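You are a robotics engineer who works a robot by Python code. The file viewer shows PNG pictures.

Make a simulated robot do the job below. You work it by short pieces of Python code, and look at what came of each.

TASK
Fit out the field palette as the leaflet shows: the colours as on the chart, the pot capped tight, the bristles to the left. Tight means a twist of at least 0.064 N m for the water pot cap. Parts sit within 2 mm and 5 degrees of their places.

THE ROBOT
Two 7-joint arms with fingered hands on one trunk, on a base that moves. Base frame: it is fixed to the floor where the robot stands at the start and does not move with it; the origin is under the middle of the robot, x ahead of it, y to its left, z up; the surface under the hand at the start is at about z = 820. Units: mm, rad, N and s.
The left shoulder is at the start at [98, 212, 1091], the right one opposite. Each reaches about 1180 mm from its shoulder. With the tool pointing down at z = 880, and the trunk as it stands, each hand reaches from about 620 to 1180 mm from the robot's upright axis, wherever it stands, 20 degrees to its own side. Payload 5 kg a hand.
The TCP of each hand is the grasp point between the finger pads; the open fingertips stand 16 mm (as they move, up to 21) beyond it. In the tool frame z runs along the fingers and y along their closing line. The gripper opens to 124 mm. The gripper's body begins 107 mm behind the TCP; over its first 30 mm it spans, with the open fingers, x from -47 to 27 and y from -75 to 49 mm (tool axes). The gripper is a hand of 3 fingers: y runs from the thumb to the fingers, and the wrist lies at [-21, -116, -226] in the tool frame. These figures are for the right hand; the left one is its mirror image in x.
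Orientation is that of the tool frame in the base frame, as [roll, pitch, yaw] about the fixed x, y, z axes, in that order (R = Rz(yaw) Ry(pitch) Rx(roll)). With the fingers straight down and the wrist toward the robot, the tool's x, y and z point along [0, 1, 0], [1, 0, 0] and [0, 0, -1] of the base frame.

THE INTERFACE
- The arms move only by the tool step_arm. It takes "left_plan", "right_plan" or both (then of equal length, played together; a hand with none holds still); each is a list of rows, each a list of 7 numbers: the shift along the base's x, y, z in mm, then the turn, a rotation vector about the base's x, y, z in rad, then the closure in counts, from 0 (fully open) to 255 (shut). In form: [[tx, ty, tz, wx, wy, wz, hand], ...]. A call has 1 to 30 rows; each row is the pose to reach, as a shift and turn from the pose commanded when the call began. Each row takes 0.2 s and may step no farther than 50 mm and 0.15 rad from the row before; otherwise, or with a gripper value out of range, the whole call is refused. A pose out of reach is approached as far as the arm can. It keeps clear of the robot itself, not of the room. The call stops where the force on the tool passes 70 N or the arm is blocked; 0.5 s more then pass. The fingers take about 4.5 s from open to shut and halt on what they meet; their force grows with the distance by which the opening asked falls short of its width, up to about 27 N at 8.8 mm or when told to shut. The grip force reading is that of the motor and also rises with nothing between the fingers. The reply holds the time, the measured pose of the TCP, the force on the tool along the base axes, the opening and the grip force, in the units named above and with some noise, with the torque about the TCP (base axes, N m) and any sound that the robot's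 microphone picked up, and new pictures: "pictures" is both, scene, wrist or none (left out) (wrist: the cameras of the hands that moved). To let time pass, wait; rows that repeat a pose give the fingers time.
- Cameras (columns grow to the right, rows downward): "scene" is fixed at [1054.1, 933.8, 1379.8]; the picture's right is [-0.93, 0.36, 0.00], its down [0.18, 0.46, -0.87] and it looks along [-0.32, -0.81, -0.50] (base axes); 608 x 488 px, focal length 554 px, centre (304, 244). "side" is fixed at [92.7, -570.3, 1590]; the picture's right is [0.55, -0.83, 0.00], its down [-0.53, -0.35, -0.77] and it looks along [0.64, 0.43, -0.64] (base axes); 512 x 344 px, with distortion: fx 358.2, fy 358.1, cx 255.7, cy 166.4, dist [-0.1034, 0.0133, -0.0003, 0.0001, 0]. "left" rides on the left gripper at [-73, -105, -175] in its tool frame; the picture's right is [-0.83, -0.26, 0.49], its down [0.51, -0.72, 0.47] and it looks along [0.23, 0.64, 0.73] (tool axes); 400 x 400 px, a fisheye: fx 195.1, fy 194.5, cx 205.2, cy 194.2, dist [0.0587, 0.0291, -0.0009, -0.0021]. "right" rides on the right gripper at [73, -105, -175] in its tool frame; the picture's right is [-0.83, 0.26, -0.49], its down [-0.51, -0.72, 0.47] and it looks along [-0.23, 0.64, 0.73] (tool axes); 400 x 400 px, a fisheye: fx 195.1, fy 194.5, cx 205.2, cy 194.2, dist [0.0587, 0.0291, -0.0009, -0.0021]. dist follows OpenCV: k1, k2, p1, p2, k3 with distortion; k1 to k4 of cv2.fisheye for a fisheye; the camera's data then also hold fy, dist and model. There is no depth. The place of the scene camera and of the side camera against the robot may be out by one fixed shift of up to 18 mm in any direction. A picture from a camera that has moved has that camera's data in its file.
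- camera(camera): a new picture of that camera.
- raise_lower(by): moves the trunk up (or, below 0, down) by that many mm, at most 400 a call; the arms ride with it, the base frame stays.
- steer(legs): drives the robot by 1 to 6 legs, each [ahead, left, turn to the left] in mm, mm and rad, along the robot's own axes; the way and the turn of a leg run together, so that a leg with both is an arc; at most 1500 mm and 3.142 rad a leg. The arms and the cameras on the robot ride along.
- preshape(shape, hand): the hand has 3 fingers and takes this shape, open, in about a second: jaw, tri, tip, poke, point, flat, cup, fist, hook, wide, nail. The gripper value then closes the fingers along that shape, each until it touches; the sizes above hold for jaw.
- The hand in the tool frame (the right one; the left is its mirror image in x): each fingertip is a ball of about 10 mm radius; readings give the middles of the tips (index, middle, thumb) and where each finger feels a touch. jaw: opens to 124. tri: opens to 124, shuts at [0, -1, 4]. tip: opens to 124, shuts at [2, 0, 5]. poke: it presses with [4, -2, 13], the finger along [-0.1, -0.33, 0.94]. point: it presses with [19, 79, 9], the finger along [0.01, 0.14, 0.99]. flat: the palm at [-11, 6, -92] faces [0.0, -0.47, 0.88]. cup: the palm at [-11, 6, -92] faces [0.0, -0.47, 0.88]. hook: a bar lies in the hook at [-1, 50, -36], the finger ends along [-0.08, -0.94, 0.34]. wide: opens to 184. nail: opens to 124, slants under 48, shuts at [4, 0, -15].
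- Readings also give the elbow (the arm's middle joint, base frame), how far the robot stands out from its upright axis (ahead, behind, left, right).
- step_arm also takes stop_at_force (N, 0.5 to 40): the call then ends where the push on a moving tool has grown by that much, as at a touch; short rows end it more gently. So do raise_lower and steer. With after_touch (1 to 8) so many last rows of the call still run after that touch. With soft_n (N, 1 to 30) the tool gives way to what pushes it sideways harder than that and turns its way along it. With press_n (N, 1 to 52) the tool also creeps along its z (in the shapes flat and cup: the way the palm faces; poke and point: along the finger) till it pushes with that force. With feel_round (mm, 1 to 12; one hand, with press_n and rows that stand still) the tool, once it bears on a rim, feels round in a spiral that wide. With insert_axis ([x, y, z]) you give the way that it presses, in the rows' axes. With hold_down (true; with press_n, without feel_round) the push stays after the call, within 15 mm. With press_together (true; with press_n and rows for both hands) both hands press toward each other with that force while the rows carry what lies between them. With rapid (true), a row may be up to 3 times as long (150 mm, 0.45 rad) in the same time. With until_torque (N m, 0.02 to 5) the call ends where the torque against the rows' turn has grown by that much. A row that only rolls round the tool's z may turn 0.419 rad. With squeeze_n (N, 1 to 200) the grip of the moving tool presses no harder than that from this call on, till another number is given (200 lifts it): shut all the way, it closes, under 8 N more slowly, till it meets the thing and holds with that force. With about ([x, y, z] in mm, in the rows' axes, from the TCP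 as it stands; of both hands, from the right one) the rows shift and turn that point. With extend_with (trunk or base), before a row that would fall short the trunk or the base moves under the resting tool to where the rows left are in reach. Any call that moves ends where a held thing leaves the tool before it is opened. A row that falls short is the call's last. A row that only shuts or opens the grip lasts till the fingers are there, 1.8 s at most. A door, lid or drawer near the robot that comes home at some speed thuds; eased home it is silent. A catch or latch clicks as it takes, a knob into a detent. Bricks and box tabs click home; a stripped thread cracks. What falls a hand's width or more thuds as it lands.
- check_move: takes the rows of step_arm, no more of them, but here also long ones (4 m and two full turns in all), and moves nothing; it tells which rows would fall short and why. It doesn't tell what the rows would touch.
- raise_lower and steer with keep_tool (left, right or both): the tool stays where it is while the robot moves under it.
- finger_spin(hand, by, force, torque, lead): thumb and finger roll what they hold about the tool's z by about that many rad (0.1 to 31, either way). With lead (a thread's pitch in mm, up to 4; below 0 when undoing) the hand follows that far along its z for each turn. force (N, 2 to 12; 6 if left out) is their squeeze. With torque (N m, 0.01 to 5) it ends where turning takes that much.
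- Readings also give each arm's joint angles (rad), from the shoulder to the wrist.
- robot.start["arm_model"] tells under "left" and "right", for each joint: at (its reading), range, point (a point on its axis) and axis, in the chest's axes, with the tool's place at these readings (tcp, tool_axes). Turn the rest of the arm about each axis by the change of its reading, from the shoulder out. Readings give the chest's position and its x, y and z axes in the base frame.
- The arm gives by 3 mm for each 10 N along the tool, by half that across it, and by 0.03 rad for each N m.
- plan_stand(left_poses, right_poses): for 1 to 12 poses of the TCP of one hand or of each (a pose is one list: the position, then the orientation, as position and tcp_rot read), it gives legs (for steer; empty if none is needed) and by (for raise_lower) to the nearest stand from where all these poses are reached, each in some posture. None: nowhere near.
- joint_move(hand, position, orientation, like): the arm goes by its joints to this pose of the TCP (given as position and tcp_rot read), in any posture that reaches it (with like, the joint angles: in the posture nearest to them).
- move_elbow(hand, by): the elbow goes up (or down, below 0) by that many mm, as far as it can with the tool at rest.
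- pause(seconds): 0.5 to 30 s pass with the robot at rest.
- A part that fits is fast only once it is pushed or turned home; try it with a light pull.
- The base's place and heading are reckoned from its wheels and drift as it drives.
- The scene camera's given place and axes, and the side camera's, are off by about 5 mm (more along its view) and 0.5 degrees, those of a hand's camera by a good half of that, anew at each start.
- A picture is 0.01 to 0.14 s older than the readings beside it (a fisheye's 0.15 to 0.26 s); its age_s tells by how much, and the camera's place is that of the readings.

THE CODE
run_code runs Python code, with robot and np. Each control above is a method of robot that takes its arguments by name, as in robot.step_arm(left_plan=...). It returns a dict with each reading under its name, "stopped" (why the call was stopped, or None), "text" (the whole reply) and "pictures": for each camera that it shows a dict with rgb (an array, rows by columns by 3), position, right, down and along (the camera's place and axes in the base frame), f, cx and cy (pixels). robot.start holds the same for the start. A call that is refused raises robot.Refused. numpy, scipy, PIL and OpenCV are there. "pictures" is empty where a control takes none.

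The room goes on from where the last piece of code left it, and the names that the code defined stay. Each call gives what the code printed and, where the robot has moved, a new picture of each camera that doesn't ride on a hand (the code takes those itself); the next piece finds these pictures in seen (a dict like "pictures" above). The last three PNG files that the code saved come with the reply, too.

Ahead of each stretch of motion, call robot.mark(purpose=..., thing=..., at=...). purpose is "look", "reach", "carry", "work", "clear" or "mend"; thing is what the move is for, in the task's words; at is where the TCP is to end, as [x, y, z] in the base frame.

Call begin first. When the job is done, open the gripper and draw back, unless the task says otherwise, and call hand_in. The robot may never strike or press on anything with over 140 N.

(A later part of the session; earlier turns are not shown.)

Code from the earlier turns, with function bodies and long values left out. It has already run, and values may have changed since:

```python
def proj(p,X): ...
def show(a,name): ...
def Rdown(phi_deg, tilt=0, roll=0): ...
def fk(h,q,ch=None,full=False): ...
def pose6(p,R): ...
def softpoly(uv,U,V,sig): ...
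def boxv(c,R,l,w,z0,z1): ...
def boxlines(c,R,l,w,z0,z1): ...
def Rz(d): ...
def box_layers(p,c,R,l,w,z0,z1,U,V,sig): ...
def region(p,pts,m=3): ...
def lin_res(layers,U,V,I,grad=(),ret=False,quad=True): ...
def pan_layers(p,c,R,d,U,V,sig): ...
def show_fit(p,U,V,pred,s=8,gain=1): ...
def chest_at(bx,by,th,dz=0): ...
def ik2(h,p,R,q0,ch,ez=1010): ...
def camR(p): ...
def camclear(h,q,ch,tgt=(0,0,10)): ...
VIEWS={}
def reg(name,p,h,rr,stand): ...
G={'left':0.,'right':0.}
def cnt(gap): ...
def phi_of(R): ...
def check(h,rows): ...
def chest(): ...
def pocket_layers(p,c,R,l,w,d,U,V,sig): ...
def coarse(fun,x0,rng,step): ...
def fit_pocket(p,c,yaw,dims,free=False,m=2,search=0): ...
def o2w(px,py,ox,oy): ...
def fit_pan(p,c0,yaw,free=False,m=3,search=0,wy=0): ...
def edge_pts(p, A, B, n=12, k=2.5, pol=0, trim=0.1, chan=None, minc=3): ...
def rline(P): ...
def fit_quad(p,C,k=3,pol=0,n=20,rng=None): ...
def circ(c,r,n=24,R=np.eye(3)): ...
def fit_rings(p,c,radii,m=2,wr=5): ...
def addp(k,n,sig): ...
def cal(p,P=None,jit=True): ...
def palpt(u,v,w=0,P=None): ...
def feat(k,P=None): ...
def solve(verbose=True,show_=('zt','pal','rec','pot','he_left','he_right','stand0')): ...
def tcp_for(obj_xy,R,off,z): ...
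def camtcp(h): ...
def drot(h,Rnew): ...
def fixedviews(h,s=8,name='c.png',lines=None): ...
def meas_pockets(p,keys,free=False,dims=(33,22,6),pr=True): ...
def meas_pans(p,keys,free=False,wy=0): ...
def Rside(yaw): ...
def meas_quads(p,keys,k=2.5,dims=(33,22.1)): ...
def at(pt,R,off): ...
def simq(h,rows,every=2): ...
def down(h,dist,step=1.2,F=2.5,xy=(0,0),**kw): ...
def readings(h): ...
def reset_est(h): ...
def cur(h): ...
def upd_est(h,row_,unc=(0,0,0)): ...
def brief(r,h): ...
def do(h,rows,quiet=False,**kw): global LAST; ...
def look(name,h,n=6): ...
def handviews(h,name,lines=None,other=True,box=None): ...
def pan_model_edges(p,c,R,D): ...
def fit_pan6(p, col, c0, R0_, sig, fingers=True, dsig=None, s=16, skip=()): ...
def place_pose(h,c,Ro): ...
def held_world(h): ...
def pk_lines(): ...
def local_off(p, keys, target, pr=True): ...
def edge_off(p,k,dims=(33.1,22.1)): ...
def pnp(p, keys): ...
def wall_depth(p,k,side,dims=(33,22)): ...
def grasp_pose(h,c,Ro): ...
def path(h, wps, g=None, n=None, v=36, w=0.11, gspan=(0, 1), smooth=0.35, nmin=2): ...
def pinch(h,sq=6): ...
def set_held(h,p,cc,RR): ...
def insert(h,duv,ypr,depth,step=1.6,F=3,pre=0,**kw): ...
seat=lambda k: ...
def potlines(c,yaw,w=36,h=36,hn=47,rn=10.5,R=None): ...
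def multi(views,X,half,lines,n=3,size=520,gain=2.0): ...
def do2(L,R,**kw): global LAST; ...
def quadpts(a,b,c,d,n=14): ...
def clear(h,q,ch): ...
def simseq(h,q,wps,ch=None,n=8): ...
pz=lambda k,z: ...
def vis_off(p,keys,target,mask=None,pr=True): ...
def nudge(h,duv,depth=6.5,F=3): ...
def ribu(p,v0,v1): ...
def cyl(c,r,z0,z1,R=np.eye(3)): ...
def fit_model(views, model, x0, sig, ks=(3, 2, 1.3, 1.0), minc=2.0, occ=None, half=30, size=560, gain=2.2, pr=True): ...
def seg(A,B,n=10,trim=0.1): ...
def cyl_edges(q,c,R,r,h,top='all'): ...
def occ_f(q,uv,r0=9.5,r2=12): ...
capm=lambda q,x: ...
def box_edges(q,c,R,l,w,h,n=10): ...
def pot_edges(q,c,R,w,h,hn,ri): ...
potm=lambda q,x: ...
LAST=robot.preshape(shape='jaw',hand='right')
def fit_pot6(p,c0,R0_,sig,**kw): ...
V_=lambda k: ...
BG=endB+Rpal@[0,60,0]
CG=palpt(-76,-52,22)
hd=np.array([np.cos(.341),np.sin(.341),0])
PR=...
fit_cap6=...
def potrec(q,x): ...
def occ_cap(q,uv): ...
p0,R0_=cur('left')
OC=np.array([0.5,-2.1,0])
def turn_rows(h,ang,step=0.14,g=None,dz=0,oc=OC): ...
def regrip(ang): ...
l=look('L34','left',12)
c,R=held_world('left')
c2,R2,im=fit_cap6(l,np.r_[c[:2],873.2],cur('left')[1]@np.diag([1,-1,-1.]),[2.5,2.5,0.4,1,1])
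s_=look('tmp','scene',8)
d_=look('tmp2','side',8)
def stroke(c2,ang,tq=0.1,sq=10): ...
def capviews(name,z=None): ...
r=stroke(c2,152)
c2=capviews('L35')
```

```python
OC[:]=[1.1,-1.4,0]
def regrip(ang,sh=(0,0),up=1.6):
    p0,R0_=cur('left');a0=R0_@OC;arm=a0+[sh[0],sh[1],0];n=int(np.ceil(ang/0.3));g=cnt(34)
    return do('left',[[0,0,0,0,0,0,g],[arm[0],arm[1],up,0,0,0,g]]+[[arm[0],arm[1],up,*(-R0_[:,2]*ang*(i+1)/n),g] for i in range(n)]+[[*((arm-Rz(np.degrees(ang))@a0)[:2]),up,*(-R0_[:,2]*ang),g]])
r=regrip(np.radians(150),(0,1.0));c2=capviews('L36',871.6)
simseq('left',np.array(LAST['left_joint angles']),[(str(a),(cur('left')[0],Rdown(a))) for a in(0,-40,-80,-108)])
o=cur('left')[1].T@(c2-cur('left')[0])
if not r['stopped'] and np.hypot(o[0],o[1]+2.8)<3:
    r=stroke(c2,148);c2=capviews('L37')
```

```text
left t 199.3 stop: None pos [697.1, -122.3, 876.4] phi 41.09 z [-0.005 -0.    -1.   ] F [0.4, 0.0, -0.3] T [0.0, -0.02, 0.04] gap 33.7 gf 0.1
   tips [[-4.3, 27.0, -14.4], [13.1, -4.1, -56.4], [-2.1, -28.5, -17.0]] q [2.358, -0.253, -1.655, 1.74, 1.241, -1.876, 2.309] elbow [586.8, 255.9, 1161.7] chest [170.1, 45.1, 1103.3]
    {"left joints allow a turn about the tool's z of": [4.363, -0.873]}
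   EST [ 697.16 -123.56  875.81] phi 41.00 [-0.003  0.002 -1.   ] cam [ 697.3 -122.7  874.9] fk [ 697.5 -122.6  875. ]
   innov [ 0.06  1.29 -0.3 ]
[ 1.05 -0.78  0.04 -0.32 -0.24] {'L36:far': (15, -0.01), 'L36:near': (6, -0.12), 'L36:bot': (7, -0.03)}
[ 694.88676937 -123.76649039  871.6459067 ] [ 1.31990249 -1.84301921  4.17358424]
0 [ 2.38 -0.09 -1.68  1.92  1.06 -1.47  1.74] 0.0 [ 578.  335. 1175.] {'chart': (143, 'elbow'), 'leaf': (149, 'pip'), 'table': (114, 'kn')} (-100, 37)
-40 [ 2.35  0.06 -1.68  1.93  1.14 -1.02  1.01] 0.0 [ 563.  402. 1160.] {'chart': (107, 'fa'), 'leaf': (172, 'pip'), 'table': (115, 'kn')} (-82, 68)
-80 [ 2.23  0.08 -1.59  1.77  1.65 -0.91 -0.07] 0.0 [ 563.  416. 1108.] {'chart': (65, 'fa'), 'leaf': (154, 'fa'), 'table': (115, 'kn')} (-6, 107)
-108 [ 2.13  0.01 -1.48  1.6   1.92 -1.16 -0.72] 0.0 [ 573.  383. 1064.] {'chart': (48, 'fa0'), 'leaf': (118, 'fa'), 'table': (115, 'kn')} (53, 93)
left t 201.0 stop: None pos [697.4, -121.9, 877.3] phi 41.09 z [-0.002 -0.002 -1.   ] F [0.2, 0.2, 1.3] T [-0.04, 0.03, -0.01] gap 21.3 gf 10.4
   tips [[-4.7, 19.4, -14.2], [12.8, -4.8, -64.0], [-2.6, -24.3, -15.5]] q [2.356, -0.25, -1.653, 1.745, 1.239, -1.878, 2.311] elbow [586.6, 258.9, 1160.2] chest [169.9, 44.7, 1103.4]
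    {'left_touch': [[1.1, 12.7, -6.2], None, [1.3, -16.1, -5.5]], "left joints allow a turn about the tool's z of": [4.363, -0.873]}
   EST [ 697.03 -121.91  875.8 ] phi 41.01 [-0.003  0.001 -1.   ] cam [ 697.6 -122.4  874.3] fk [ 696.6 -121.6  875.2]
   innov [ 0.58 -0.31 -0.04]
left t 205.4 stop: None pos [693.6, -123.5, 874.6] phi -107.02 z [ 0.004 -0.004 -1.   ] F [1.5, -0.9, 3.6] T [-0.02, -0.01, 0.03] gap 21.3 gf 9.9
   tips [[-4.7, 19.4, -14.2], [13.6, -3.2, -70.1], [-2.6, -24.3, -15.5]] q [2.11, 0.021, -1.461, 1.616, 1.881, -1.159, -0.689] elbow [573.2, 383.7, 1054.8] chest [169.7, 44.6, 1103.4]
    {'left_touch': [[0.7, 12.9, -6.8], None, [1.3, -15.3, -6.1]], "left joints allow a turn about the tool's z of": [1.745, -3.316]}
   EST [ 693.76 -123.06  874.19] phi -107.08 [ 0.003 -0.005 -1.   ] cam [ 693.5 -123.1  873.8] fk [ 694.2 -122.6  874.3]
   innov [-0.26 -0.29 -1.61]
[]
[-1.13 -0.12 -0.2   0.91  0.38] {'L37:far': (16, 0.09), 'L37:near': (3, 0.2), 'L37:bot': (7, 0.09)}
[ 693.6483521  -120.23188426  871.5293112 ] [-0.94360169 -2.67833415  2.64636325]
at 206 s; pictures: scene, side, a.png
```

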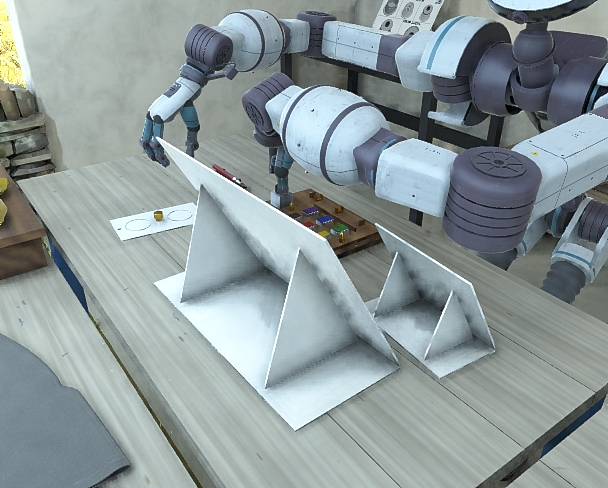

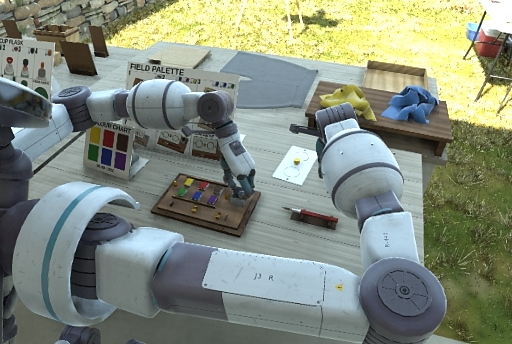

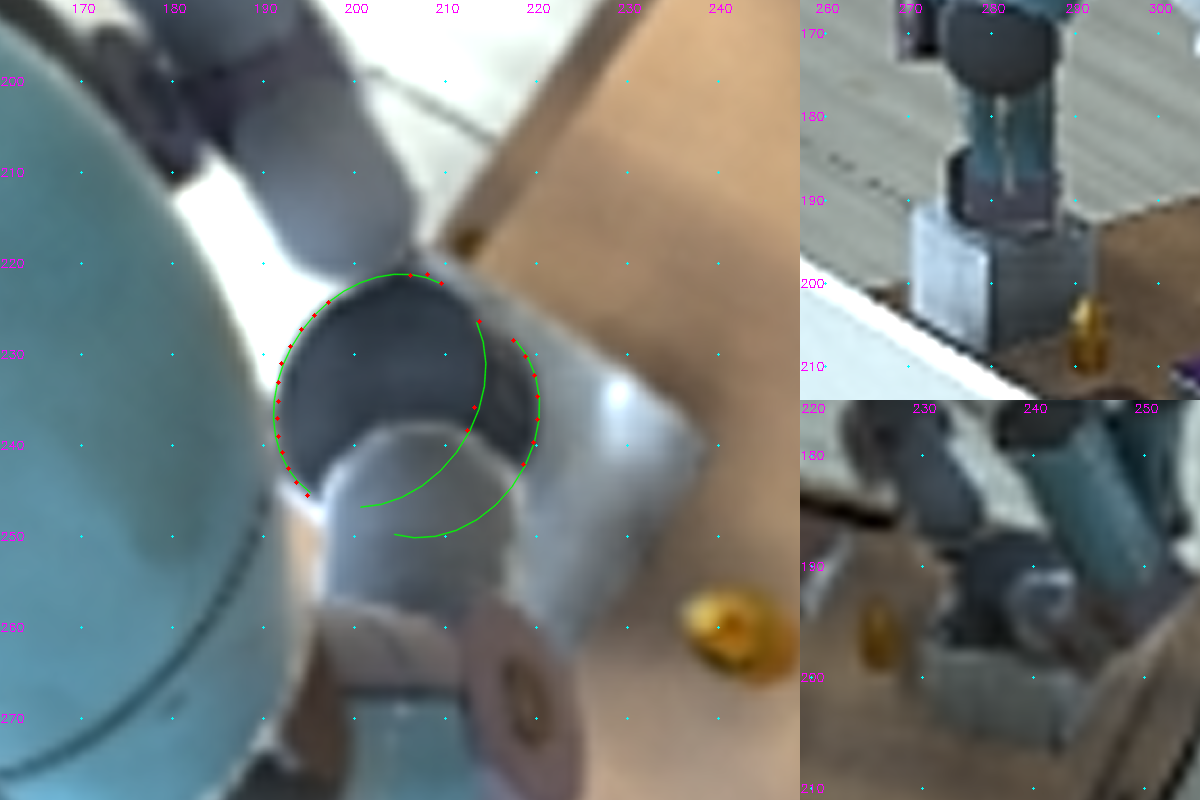

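```python
rr=[robot.camera(camera='left') for i in range(12)]
print(rr[0].keys());
if 'left_torque' in rr[0]: print(np.array([x['left_torque'] for x in rr]).T)
s_=look('sc7','scene',12);d_=look('sd7','side',12)
def capfix(q,x):
    E=cyl_edges(q,np.array(x[:3]),np.eye(3),14.25,13.55);return E
L=cyl([694.7,-122.8,870.5],14.25,0,13.55)+potlines(PR,14.5,36,34.7,46.3)[1:2]
show(np.vstack([multi([s_,d_,VIEWS['L36']],np.array([694.7,-122.8,872]),36,l,n=3,size=560) for l in(None,L)]),'a.png')
for k in('L32','L34','L36'):
    q=cal(VIEWS[k]);
    xq,im=fit_model([VIEWS[k]],lambda q,x:{n:v for n,v in potrec(q,x).items() if n in('t0','v0','b3','b2')},[694.5,-124,14.5,36,28.7],[2,2,2,0.01,0.01],ks=(2,1.3,1),occ=lambda q,uv:(np.linalg.norm(uv-[205,236],axis=1)<17)|((uv[:,1]>250)&(uv[:,0]<225)),pr=False)
    xz,im=fit_model([VIEWS[k]],capfix,[xq[0],xq[1],873],[0.2,0.2,5],occ=occ_f,pr=False)
    print(k,xq.round(2),xz.round(2),VIEWS[k]['tcp'].round(2))
```

```text
dict_keys(['stopped', 'text', 'taken', 'pictures'])
L32 [ 694.04 -124.01   15.06   36.     28.7 ] [ 694.13 -123.96  875.24] [ 696.94 -122.16  877.4 ]
L34 [ 694.55 -125.19   14.31   36.     28.7 ] [ 694.76 -125.28  873.17] [ 697.03 -121.98  875.84]
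L36 [ 694.55 -123.87   14.32   36.     28.7 ] [ 694.77 -123.94  871.83] [ 697.16 -123.56  875.81]
at 206 s; pictures: a.png
```

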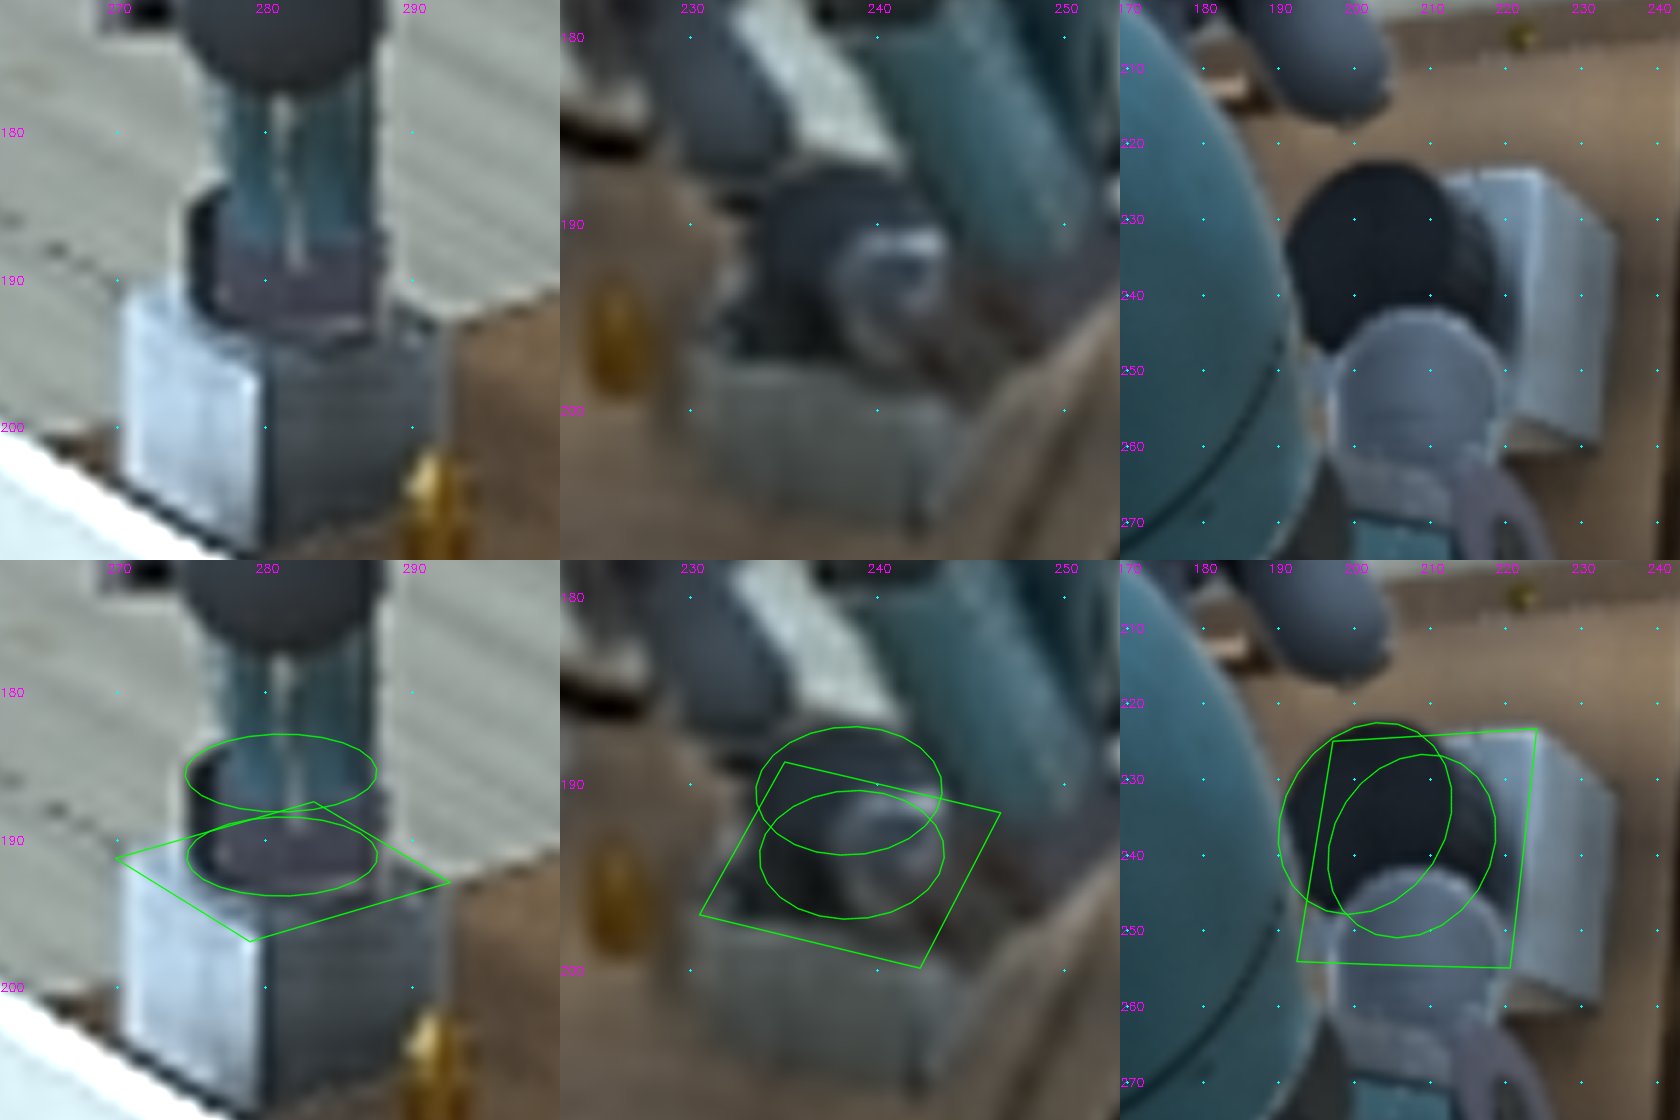

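```python
r=regrip(np.radians(148),(0.3,-0.2),up=0.5);c2=capviews('L38',870.5)
def capz(k):
    xq,im=fit_model([VIEWS[k]],lambda q,x:{n:v for n,v in potrec(q,x).items() if n in('t0','v0','b3','b2')},[694.5,-124,14.5,36,28.7],[2,2,2,0.01,0.01],ks=(2,1.3,1),occ=lambda q,uv:(np.linalg.norm(uv-[205,236],axis=1)<17)|((uv[:,1]>250)&(uv[:,0]<225)),pr=False)
    xz,im=fit_model([VIEWS[k]],capfix,[xq[0],xq[1],871],[0.2,0.2,5],occ=occ_f,pr=False)
    print(k,xq.round(2),xz.round(2),VIEWS[k]['tcp'].round(2))
capz('L38')
o=cur('left')[1].T@(c2-cur('left')[0])
if not r['stopped'] and np.hypot(o[0],o[1]+2.8)<3:
    r=stroke(c2,148);c2=capviews('L39');print(r['text'])
```

```text
left t 209.3 stop: None pos [697.1, -121.8, 872.6] phi 41.03 z [ 0.002 -0.015 -1.   ] F [0.1, -0.1, 0.0] T [-0.04, -0.01, 0.0] gap 34.2 gf 0.1
   tips [[-4.5, 27.8, -13.5], [12.7, -3.8, -57.4], [-2.3, -27.9, -16.6]] q [2.314, -0.239, -1.628, 1.754, 1.196, -1.904, 2.306] elbow [589.4, 265.1, 1139.9] chest [170.6, 44.8, 1101.9]
    {"left joints allow a turn about the tool's z of": [4.363, -0.873]}
   EST [ 697.29 -122.04  873.65] phi 40.98 [ 0.003 -0.015 -1.   ] cam [ 697.4 -120.9  872.7] fk [ 697.6 -121.3  874. ]
   innov [-0.02  0.82 -2.05]
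[ 0.99  0.05 -0.06 -0.47 -1.13] {'L38:far': (18, 0.05), 'L38:near': (2, -0.62), 'L38:bot': (7, 0.08)}
[ 694.39668093 -122.76474014  870.42675534] [ 1.39285891 -2.63989088  3.22873981]
L38 [ 692.99 -123.98   15.14   36.     28.7 ] [ 693.57 -124.12  872.64] [ 697.29 -122.04  873.65]
left t 210.9 stop: None pos [697.0, -121.4, 873.9] phi 40.97 z [ 0.004 -0.012 -1.   ] F [-1.0, -0.9, 2.7] T [-0.03, -0.03, -0.03] gap 21.0 gf 5.6
   tips [[-5.2, 18.3, -13.5], [12.5, -5.3, -60.6], [-2.8, -23.9, -15.7]] q [2.316, -0.237, -1.627, 1.758, 1.197, -1.906, 2.304] elbow [591.7, 263.2, 1141.1] chest [170.4, 43.9, 1102.7]
    {'left_touch': [[-0.3, 12.5, -7.3], None, [1.0, -17.6, -7.7]], "left joints allow a turn about the tool's z of": [4.363, -0.873]}
   EST [ 696.52 -120.84  873.5 ] phi 40.94 [ 0.003 -0.014 -1.   ] cam [ 697.  -120.7  872.5] fk [ 696.8 -120.   875.2]
   innov [ 0.57 -0.23 -0.46]
left t 214.3 stop: stopped in row 15 (left hand): the torque grew by the amount asked; the commanded pose is now the measured one pos [693.7, -123.2, 873.7] phi -60.49 z [-0.003  0.001 -1.   ] F [-1.4, -2.1, 2.6] T [0.0, 0.01, 0.04] gap 20.5 gf 10.1
   tips [[-5.2, 18.3, -13.5], [13.0, -2.6, -71.8], [-2.8, -23.9, -15.7]] q [2.241, 0.096, -1.59, 1.874, 1.337, -0.953, 0.464] elbow [562.3, 424.8, 1110.2] chest [170.0, 43.8, 1102.7]
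    {'left_touch': [[0.1, 11.6, -5.5], None, [1.4, -17.6, -5.9]], "left joints allow a turn about the tool's z of": [2.618, -2.618], 'stopped in row 15 (left hand)': 'the torque grew by the amount asked; the commanded pose is now the measured one'}
   EST [ 694.19 -122.92  873.49] phi -60.52 [-0.004  0.002 -1.   ] cam [ 694.7 -122.6  873.3] fk [ 695.  -121.9  874.9]
   innov [ 0.92 -0.98 -0.01]
['stopped in row 15 (left hand): the torque grew by the amount asked; the commanded pose is now the measured one']
[-0.38  0.42 -0.12 -0.25 -0.47] {'L39:far': (13, 0.03), 'L39:near': (3, -0.12), 'L39:bot': (7, 0.17)}
[ 692.61729169 -120.29434491  870.93204602] [-0.07576566 -3.04923689  2.56507711]
clock: 214.3
left_position: [693.7, -123.2, 873.7]
left_tcp_rot: [-3.139, 0.002, 0.515]
left_wrist_force: [-1.4, -2.1, 2.6]
left_torque: [0.0, 0.01, 0.04]
left_finger_gap: 20.5
left_gripper_force: 10.1
left_shape: nail
left_fingertips: [[-5.2, 18.3, -13.5], [13.0, -2.6, -71.8], [-2.8, -23.9, -15.7]]
left_touch: [[0.1, 11.6, -5.5], -, [1.4, -17.6, -5.9]]
left_joint angles: [2.241, 0.096, -1.59, 1.874, 1.337, -0.953, 0.464]
left_elbow: [562.3, 424.8, 1110.2]
right_position: [889.9, -294.0, 915.7]
right_tcp_rot: [3.141, -0.01, 1.824]
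right_wrist_force: [-0.6, 0.3, 0.2]
right_torque: [0.02, -0.02, 0.01]
right_finger_gap: 41.0
right_gripper_force: 0.0
right_shape: jaw
right_fingertips: [[9.1, 29.9, 5.0], [-15.9, 29.8, 4.8], [0.7, -31.9, 3.9]]
right_joint angles: [1.728, 1.649, -1.018, 1.984, 1.346, -1.049, 0.511]
right_elbow: [423.2, -599.5, 1110.7]
left joints allow a turn about the tool's z of: [2.618, -2.618]
trunk travel left (down, up): [-279.0, 284.0]
robot x, y, heading: [92.3, 17.4, 0.341]
stands out: [721.0, 297.0, 295.0, 767.0]
chest position: [170.0, 43.8, 1102.7]
chest axes: [[0.7619, 0.2742, -0.5868], [-0.3387, 0.9409, -0.0001], [0.5521, 0.1988, 0.8097]]
stopped in row 15 (left hand): the torque grew by the amount asked; the commanded pose is now the measured one
at 214 s; pictures: scene, side, a.png
```

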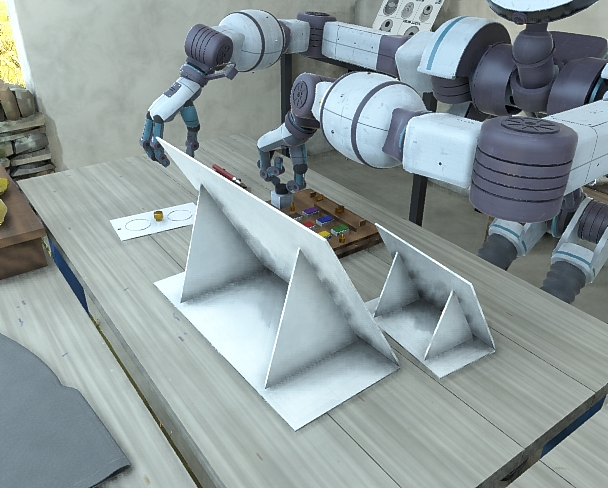

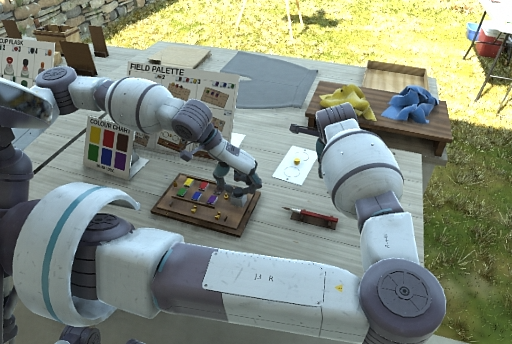

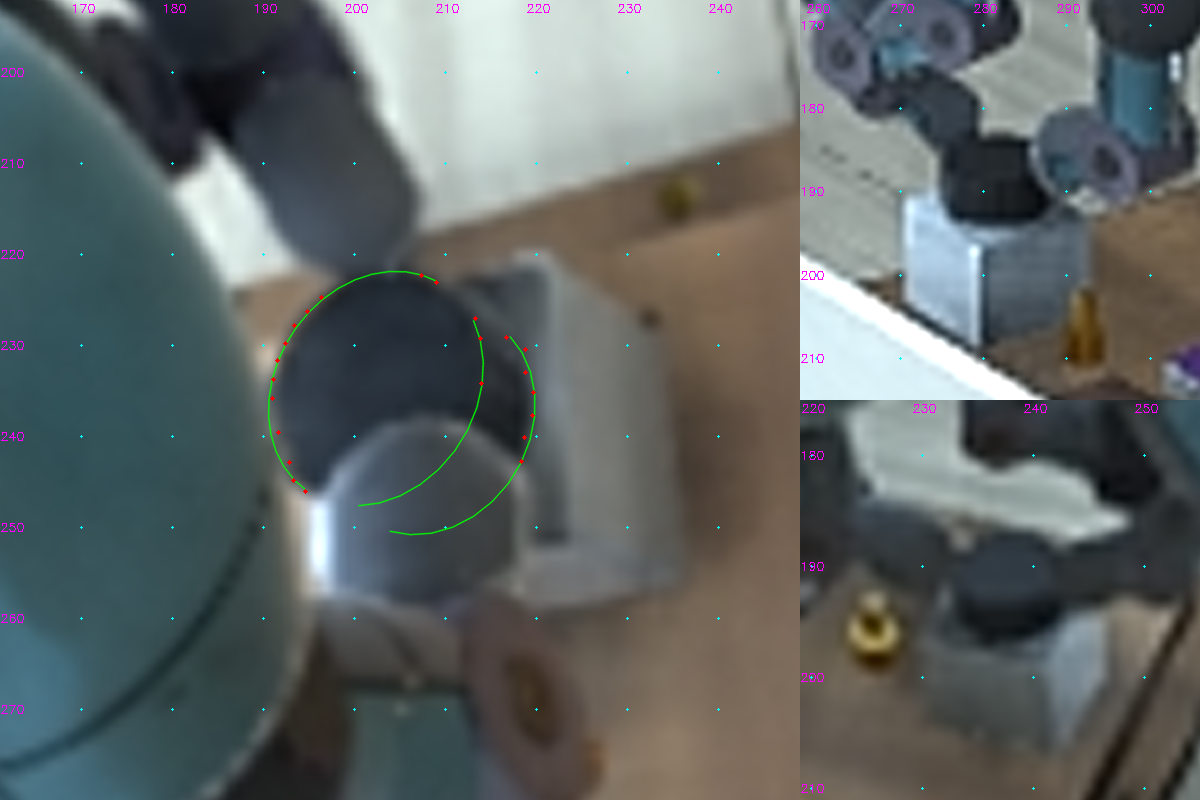

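```python
robot.mark(purpose='work',thing='water pot cap',at=[float(v) for v in cur('left')[0]])
rows=turn_rows('left',-0.18,0.03)
for x in rows: x[0]-=0.25;x[1]-=0.35
r=do('left',rows,until_torque=0.09)
print([x for x in r['text'].split('\n') if 'sound' in x or 'stop' in x or 'heard' in x or 'left_torque' in x])
c2=capviews('L40')
```

```text
left t 215.4 stop: stopped in row 4 (left hand): the torque grew by the amount asked; the commanded pose is now the measured one pos [693.6, -123.5, 873.8] phi -63.82 z [-0.002  0.005 -1.   ] F [-1.6, -0.5, 0.2] T [0.02, 0.0, 0.11] gap 20.5 gf 10.1
   tips [[-5.2, 18.3, -13.5], [13.0, -2.6, -71.8], [-3.8, -23.4, -16.3]] q [2.232, 0.096, -1.581, 1.861, 1.379, -0.948, 0.379] elbow [561.5, 421.1, 1103.9] chest [170.5, 43.8, 1102.6]
    {'left_touch': [[0.8, 13.2, -6.0], None, [0.0, -17.0, -6.2]], "left joints allow a turn about the tool's z of": [2.443, -2.618], 'stopped in row 4 (left hand)': 'the torque grew by the amount asked; the commanded pose is now the measured one'}
   EST [ 693.42 -123.69  873.08] phi -63.87 [-0.002  0.005 -1.   ] cam [ 693.2 -123.9  872.4] fk [ 694.4 -122.4  875.3]
   innov [-0.21 -0.5  -0.41]
['left_torque: [0.02, 0.0, 0.11]', 'stopped in row 4 (left hand): the torque grew by the amount asked; the commanded pose is now the measured one']
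[ 0.51  0.19 -0.18  0.48 -0.41] {'L40:far': (14, 0.0), 'L40:near': (3, -0.17), 'L40:bot': (6, 0.16)}
[ 692.85032852 -120.69463986  870.47112154] [ 0.80178858 -2.92498615  2.62362855]
at 215 s; pictures: scene, side, a.png
```

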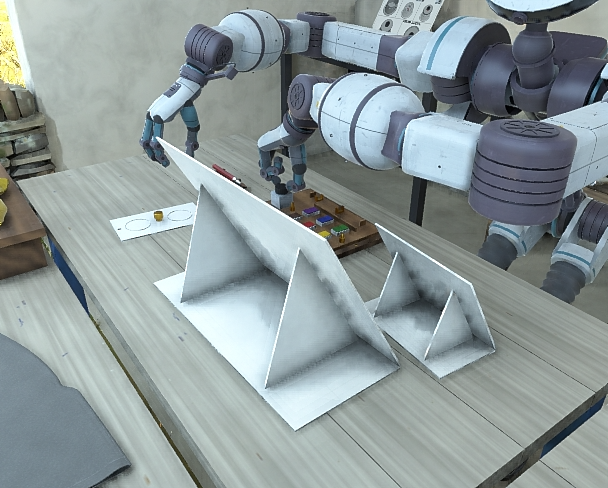

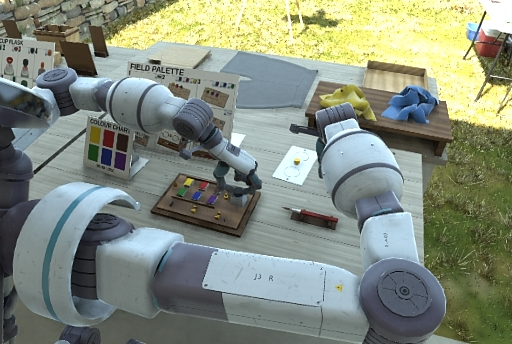

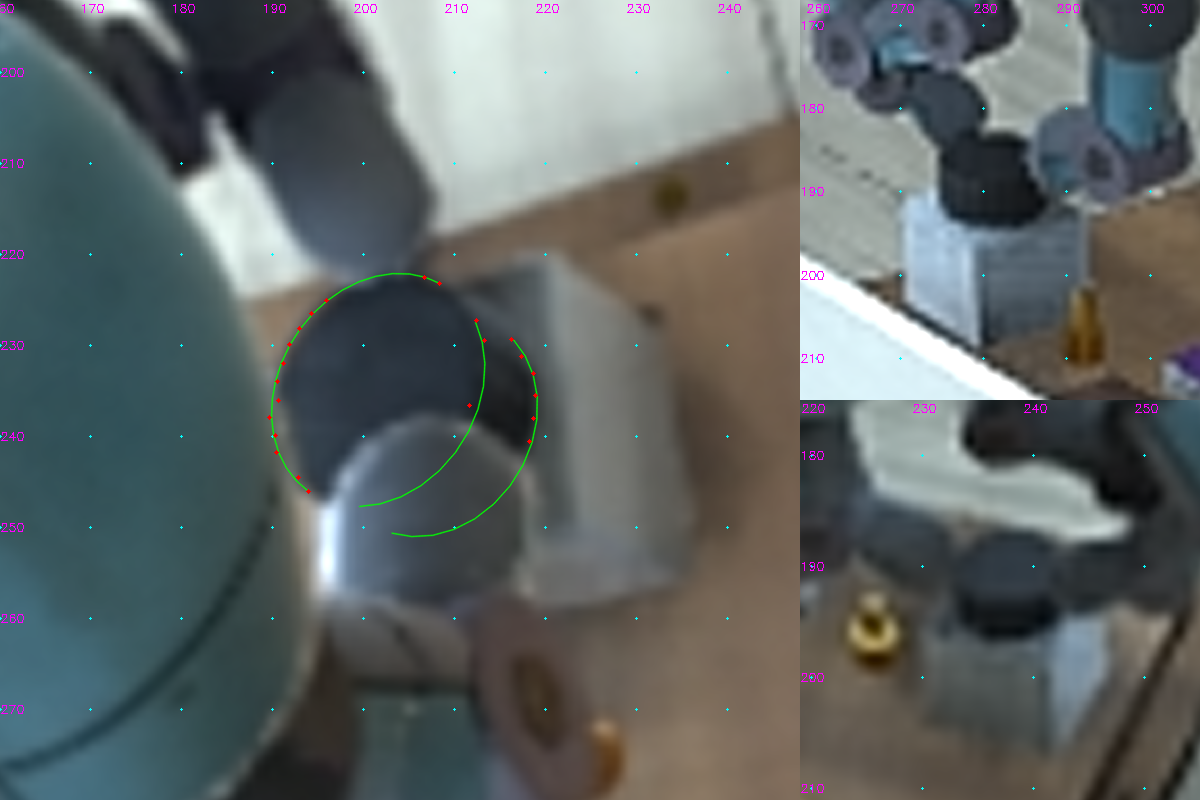

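```python
s_=look('sc8','scene',12);d_=look('sd8','side',12)
def occ_top(q,uv):
    return np.linalg.norm(uv-proj(q,np.array([694.5,-122.8,876])),axis=1)<q['f']*17/np.linalg.norm(q['position']-[694.5,-122.8,876])
xs,im2=fit_model([s_,d_],lambda q,x:{n:v for n,v in potrec(q,x).items() if n[0] in'vb'},[694.7,-122.8,13,36.3,28.7],[2,2,4,0.1,0.1],ks=(1,0.8),half=40,size=400,occ=occ_top)
xs0,_=fit_model([VIEWS['sc6'],VIEWS['sd6']],lambda q,x:{n:v for n,v in potrec(q,x).items() if n[0] in'vb'},[694.7,-122.8,13,36.3,28.7],[2,2,4,0.1,0.1],ks=(1,0.8),half=40,size=400,occ=occ_top)
xq,im=fit_model([VIEWS['L40']],potrec,[693,-121,12,36,28.7],[2,2,4,0.1,0.3],ks=(2,1.3,1),occ=lambda q,uv:(np.linalg.norm(uv-[205,236],axis=1)<16)|((uv[:,1]>240)&(uv[:,0]<220)),half=40,size=800)
show(np.hstack([im[0],np.vstack(im2)]),'a.png')
q=np.array(LAST['left_joint angles']);p0,R0_=cur('left')
LP=np.array([700,60,940.])
q1=simseq('left',q,[('up',(p0+[0,0,35],R0_)),('park',(LP,Rdown(-70)))])
for b in(0,65,130):
    ch=chest_at(92.3-b*hd[0],17.3-b*hd[1],np.degrees(0.341));print(ch[0],clear('left',q1,ch),fk('left',q1,ch)[0].round(0),clear('right',np.array(LAST['right_joint angles']),ch))
```

```text
[ 693.93 -122.11   12.37   36.31   28.7 ] {'sc8:b0': (12, -0.2), 'sc8:v0': (8, -0.13), 'sc8:b1': (12, -0.16), 'sc8:v1': (8, -0.2), 'sc8:v2': (7, 0.48), 'sd8:v0': (7, 0.17), 'sd8:b2': (13, -0.04), 'sd8:v2': (7, 0.08), 'sd8:b3': (12, -0.25), 'sd8:v3': (8, 0.14)}
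[ 694.89 -123.     13.54   36.34   28.7 ] {'sc6:b0': (10, -0.11), 'sc6:v0': (8, -0.2), 'sc6:b1': (12, -0.16), 'sc6:v1': (8, 0.12), 'sc6:v2': (8, 0.0), 'sd6:v0': (4, 0.36), 'sd6:b2': (14, -0.19), 'sd6:v2': (8, 0.12), 'sd6:b3': (14, -0.04), 'sd6:v3': (8, -0.17)}
[ 693.92 -122.11    5.72   36.03   28.69] {'L40:b1': (6, -0.03), 'L40:t2': (8, 0.01), 'L40:b2': (1, 0.44), 'L40:v2': (3, 0.2), 'L40:t3': (4, -0.03), 'L40:v3': (8, -0.2)}
up [ 2.27  0.09 -1.54  1.86  1.43 -0.98  0.37] 0.0 [ 560.  420. 1126.] {'chart': (72, 'fa'), 'leaf': (172, 'fa'), 'table': (118, 'kn')} (-37, 100)
park [ 2.23  0.45 -1.45  1.95  1.69 -1.04 -0.07] 0.0 [ 474.  565. 1112.] {'chart': (86, 'fa'), 'leaf': (149, 'pip'), 'table': (151, 'kn')} (0, 107)
[ 168.69379835   46.31926212 1102.3       ] {'chart': (90, 'fa'), 'leaf': (150, 'pip'), 'table': (178, 'kn')} [699.  59. 939.] {'chart': (507, 'cam'), 'leaf': (305, 'kn'), 'table': (155, 'kn')}
[ 107.43645238   24.58133293 1102.3       ] {'chart': (117, 'fa'), 'leaf': (207, 'pip'), 'table': (178, 'kn')} [638.  38. 939.] {'chart': (520, 'cam'), 'leaf': (323, 'pip'), 'table': (155, 'kn')}
[  46.17910642    2.84340373 1102.3       ] {'chart': (156, 'fa'), 'leaf': (264, 'pip'), 'table': (178, 'kn')} [577.  16. 939.] {'chart': (541, 'cam'), 'leaf': (348, 'pip'), 'table': (155, 'kn')}
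at 215 s; pictures: a.png
```

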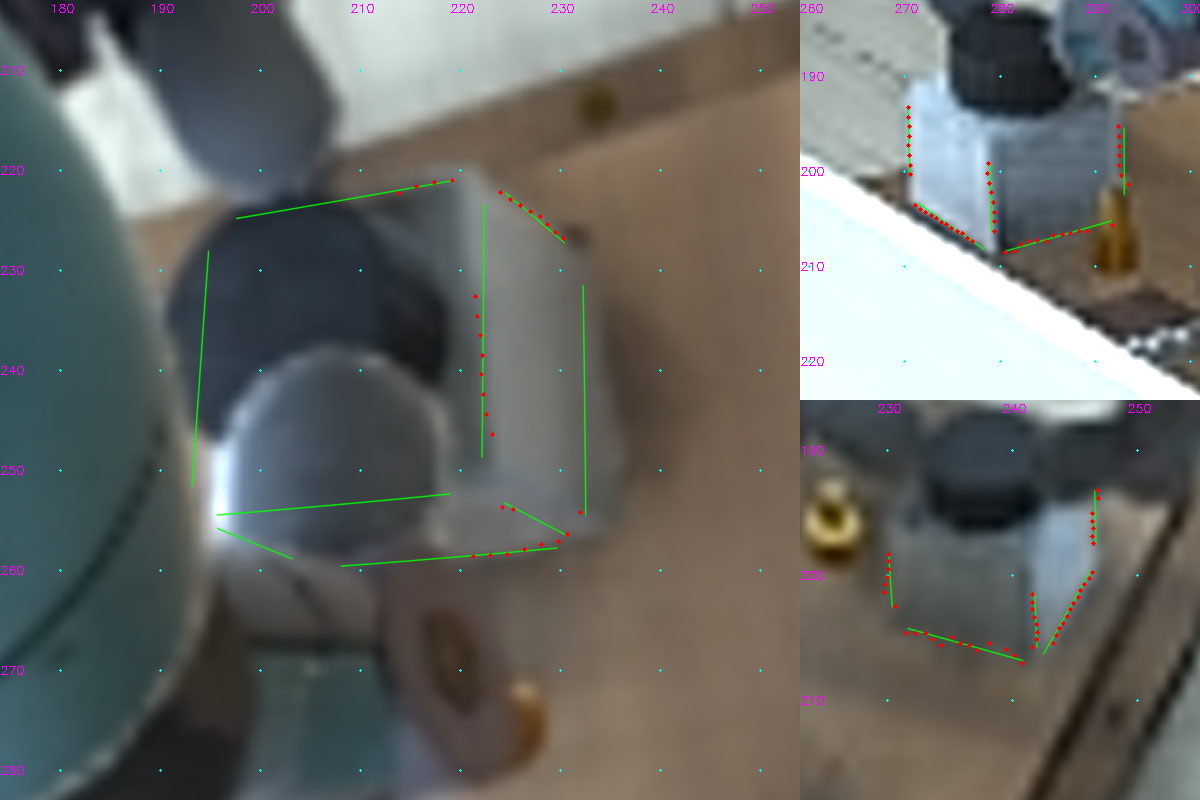

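```python
LP=np.array([700,130,950.])
robot.mark(purpose='clear',thing='water pot cap',at=[float(v) for v in LP])
r=do('left',[[0,0,0,0,0,0.035,cnt(32)],[0,0,0.5,0,0,0.035,cnt(32)]])
if r['left_finger_gap']>26 and not r.get('left_touch'):
    p0,R0_=cur('left')
    rows=path('left',[(p0+[0,0,32],R0_,15),(LP,Rdown(-70))],smooth=0.8);print(len(rows),check('left',rows))
    r=do('left',rows)
    l=look('L41','left',12);s_=look('sc9','scene',12);d_=look('sd9','side',12)
    xs,im2=fit_model([s_,d_],lambda q,x:{n:v for n,v in potrec(q,x).items() if n[0] in'vb'},[694.7,-122.8,13,36.3,28.7],[2,2,4,0.1,0.1],ks=(1,0.8),half=40,size=560,occ=occ_top)
    show(np.hstack(im2+[multi([l],PR+[0,0,25],45,None,n=1,size=560)]),'a.png')
q=np.array(LAST['right_joint angles'])
for ah,lf,tn in((-130,0,0),(-160,0,0),(-130,0,-0.12),(-130,50,-0.12)):
    th=0.341+tn;b=np.array([92.3,17.3,0])+Rz(np.degrees(0.341+tn/2))@[ah,lf,0];ch=chest_at(b[0],b[1],np.degrees(th))
    print('--',ah,lf,tn,fk('right',q,ch)[0].round(0),fk('left',np.array(LAST['left_joint angles']),ch)[0].round(0))
    simseq('right',q,[('brush',(BG,Rdown(14.5))),('over',(CG+[0,0,35],Rdown(14.5))),('clip',(CG,Rdown(14.5))),('up',(CG+[0,0,70],Rdown(14.5))),('knob',((958,-171,845),Rdown(5))),('up',((940,-160,920),Rdown(10))),('over',(palpt(0,0,80),Rdown(101))),('on',(palpt(0,0,33),Rdown(101)))],ch=ch)
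```

```text
left t 216.3 stop: None pos [693.6, -123.6, 874.1] phi -62.04 z [-0.002  0.005 -1.   ] F [0.2, 0.6, 0.5] T [0.01, 0.01, -0.03] gap 27.2 gf 0.1
   tips [[-4.4, 23.0, -13.2], [13.0, -2.6, -71.8], [-2.9, -27.1, -16.0]] q [2.236, 0.094, -1.583, 1.869, 1.354, -0.955, 0.428] elbow [563.3, 421.4, 1108.6] chest [170.7, 43.9, 1102.6]
    {"left joints allow a turn about the tool's z of": [2.443, -2.618]}
   EST [ 693.39 -123.74  873.6 ] phi -62.00 [-0.003  0.005 -1.   ] cam [ 693.1 -124.   873.1] fk [ 693.9 -123.1  875.9]
   innov [-0.07 -0.11  0.04]
11 every row is in reach
left t 219.0 stop: None pos [701.8, 131.3, 951.0] phi -70.00 z [ 0.002 -0.002 -1.   ] F [-0.6, -1.1, 0.2] T [0.01, -0.05, -0.01] gap 31.7 gf 0.1
   tips [[-3.9, 26.0, -13.1], [13.2, -4.2, -57.1], [-2.9, -27.1, -16.0]] q [2.227, 0.572, -1.417, 1.957, 1.777, -1.079, -0.201] elbow [430.5, 604.2, 1106.7] chest [170.7, 43.9, 1102.9]
    {"left joints allow a turn about the tool's z of": [2.967, -3.316]}
   EST [700.54 130.34 950.1 ] phi -70.06 [ 0.001 -0.001 -1.   ] cam [700.8 130.3 949.5] fk [700.8 130.5 952.2]
   innov [1.31 0.81 0.24]
[ 693.85 -122.29   14.62   36.3    28.7 ] {'sc9:b0': (14, -0.16), 'sc9:v0': (8, -0.24), 'sc9:b1': (12, -0.08), 'sc9:v1': (8, -0.01), 'sc9:v2': (8, 0.28), 'sd9:v0': (6, 0.04), 'sd9:b2': (14, -0.13), 'sd9:v2': (6, 0.05), 'sd9:b3': (13, -0.22), 'sd9:v3': (8, -0.18)}
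-- -130 0 0 [ 765. -338.  916.] [578.  86. 951.]
brush [ 1.66  1.64 -1.1   1.98  1.25 -0.92  0.56] 0.0 [ 299. -641. 1105.] {'chart': (528, 'cam'), 'leaf': (333, 'pip'), 'table': (84, 'kn')} (-53, 93)
over [ 1.8   1.25 -1.04  2.47  1.   -1.55  1.22] 0.0 [ 444. -552. 1038.] {'chart': (293, 'kn'), 'leaf': (198, 'pip'), 'table': (90, 'kn')} (-82, 69)
clip [ 1.74  1.26 -1.08  2.47  0.91 -1.5   1.24] 0.0 [ 438. -556. 1028.] {'chart': (291, 'kn'), 'leaf': (186, 'pip'), 'table': (101, 'kn')} (-85, 65)
up [ 1.86  1.24 -1.    2.46  1.08 -1.6   1.21] 0.0 [ 451. -547. 1047.] {'chart': (292, 'kn'), 'leaf': (190, 'pip'), 'table': (110, 'kn')} (-79, 73)
knob [ 1.82  1.04 -1.07  1.53  0.96 -1.23  0.72] 0.0 [ 506. -481. 1008.] {'chart': (306, 'kn'), 'leaf': (133, 'pip'), 'table': (84, 'kn')} (-59, 89)
up [ 1.9   1.06 -1.04  1.58  1.05 -1.31  0.63] 0.0 [ 508. -484. 1032.] {'chart': (383, 'cam'), 'leaf': (146, 'cam'), 'table': (93, 'kn')} (-48, 96)
over [ 1.8   1.04 -0.95  1.93  1.84 -1.36 -0.58] 0.0 [ 506. -481. 1007.] {'chart': (188, 'pip'), 'leaf': (76, 'pip'), 'table': (121, 'elbow')} (58, 90)
on [ 1.74  1.05 -0.97  1.94  1.8  -1.29 -0.62] 0.0 [ 497. -487.  992.] {'chart': (187, 'pip'), 'leaf': (162, 'pip'), 'table': (106, 'elbow')} (57, 91)
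-- -160 0 0 [ 736. -349.  916.] [550.  76. 951.]
brush [ 1.67  1.57 -1.08  1.92  1.24 -0.95  0.54] 0.0 [ 297. -640. 1089.] {'chart': (528, 'cam'), 'leaf': (333, 'pip'), 'table': (84, 'kn')} (-51, 94)
over [ 1.8   1.21 -1.04  2.4   0.99 -1.55  1.19] 0.0 [ 429. -549. 1031.] {'chart': (293, 'kn'), 'leaf': (198, 'pip'), 'table': (90, 'kn')} (-80, 71)
clip [ 1.75  1.22 -1.08  2.4   0.91 -1.5   1.21] 0.0 [ 423. -552. 1021.] {'chart': (291, 'kn'), 'leaf': (186, 'pip'), 'table': (101, 'kn')} (-83, 67)
up [ 1.86  1.2  -1.01  2.39  1.06 -1.6   1.17] 0.0 [ 436. -544. 1042.] {'chart': (292, 'kn'), 'leaf': (190, 'pip'), 'table': (110, 'kn')} (-77, 74)
knob [ 1.84  0.98 -1.08  1.44  0.96 -1.22  0.68] 0.0 [ 495. -466. 1005.] {'chart': (306, 'kn'), 'leaf': (133, 'pip'), 'table': (84, 'kn')} (-55, 92)
up [ 1.92  1.   -1.04  1.48  1.04 -1.3   0.59] 0.0 [ 497. -470. 1031.] {'chart': (383, 'cam'), 'leaf': (146, 'cam'), 'table': (93, 'kn')} (-45, 97)
over [ 1.81  0.99 -0.94  1.85  1.82 -1.38 -0.62] 0.0 [ 491. -470. 1002.] {'chart': (188, 'pip'), 'leaf': (76, 'pip'), 'table': (116, 'elbow')} (62, 87)
on [ 1.75  1.   -0.97  1.86  1.79 -1.33 -0.65] 0.0 [ 483. -476.  985.] {'chart': (187, 'pip'), 'leaf': (162, 'pip'), 'table': (99, 'elbow')} (61, 88)
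-- -130 0 -0.12 [ 719. -424.  916.] [584.  20. 951.]
brush [ 1.69  1.44 -1.06  1.93  1.21 -1.02  0.52] 0.0 [ 298. -642. 1061.] {'chart': (528, 'cam'), 'leaf': (333, 'pip'), 'table': (84, 'kn')} (-48, 96)
over [ 1.83  1.08 -1.07  2.41  0.98 -1.58  1.18] 0.0 [ 435. -546. 1015.] {'chart': (293, 'kn'), 'leaf': (198, 'pip'), 'table': (90, 'kn')} (-78, 73)
clip [ 1.77  1.09 -1.1   2.41  0.9  -1.54  1.19] 0.0 [ 427. -550. 1002.] {'chart': (291, 'kn'), 'leaf': (186, 'pip'), 'table': (101, 'kn')} (-80, 70)
up [ 1.89  1.07 -1.03  2.4   1.05 -1.63  1.17] 0.0 [ 443. -541. 1029.] {'chart': (292, 'kn'), 'leaf': (190, 'pip'), 'table': (110, 'kn')} (-75, 76)
knob [ 1.87  0.87 -1.1   1.45  0.94 -1.24  0.68] 0.0 [ 497. -468.  998.] {'chart': (306, 'kn'), 'leaf': (133, 'pip'), 'table': (84, 'kn')} (-55, 92)
up [ 1.95  0.88 -1.07  1.5   1.03 -1.32  0.59] 0.0 [ 500. -472. 1025.] {'chart': (383, 'cam'), 'leaf': (146, 'cam'), 'table': (93, 'kn')} (-44, 97)
over [ 1.83  0.86 -0.97  1.86  1.8  -1.41 -0.6 ] 0.0 [ 495. -468.  991.] {'chart': (188, 'pip'), 'leaf': (76, 'pip'), 'table': (105, 'elbow')} (62, 87)
on [ 1.77  0.87 -0.99  1.87  1.76 -1.35 -0.64] 0.0 [ 486. -474.  972.] {'chart': (187, 'pip'), 'leaf': (162, 'pip'), 'table': (86, 'elbow')} (61, 88)
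-- -130 50 -0.12 [ 705. -376.  916.] [571.  68. 951.]
brush [ 1.68  1.48 -1.06  1.85  1.29 -0.97  0.4 ] 0.0 [ 272. -600. 1068.] {'chart': (528, 'cam'), 'leaf': (333, 'pip'), 'table': (84, 'kn')} (-40, 99)
over [ 1.8   1.21 -1.04  2.39  1.02 -1.48  1.09] 0.0 [ 377. -537. 1030.] {'chart': (293, 'kn'), 'leaf': (198, 'pip'), 'table': (90, 'kn')} (-77, 74)
clip [ 1.75  1.21 -1.08  2.4   0.94 -1.43  1.1 ] 0.0 [ 371. -540. 1020.] {'chart': (291, 'kn'), 'leaf': (186, 'pip'), 'table': (101, 'kn')} (-80, 71)
up [ 1.86  1.19 -1.01  2.38  1.09 -1.53  1.07] 0.0 [ 385. -533. 1041.] {'chart': (292, 'kn'), 'leaf': (190, 'pip'), 'table': (110, 'kn')} (-74, 77)
knob [ 1.86  0.91 -1.08  1.4   0.98 -1.2   0.59] 0.0 [ 474. -435. 1001.] {'chart': (306, 'kn'), 'leaf': (133, 'pip'), 'table': (84, 'kn')} (-48, 95)
up [ 1.94  0.92 -1.05  1.44  1.07 -1.28  0.5 ] 0.0 [ 475. -440. 1028.] {'chart': (383, 'cam'), 'leaf': (146, 'cam'), 'table': (93, 'kn')} (-38, 100)
over [ 1.82  0.93 -0.94  1.84  1.85 -1.43 -0.69] 0.0 [ 462. -448.  996.] {'chart': (188, 'pip'), 'leaf': (76, 'pip'), 'table': (110, 'elbow')} (69, 82)
on [ 1.75  0.95 -0.97  1.85  1.81 -1.38 -0.73] 0.0 [ 453. -453.  978.] {'chart': (187, 'pip'), 'leaf': (162, 'pip'), 'table': (92, 'elbow')} (68, 83)
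at 219 s; pictures: scene, side, a.png
```

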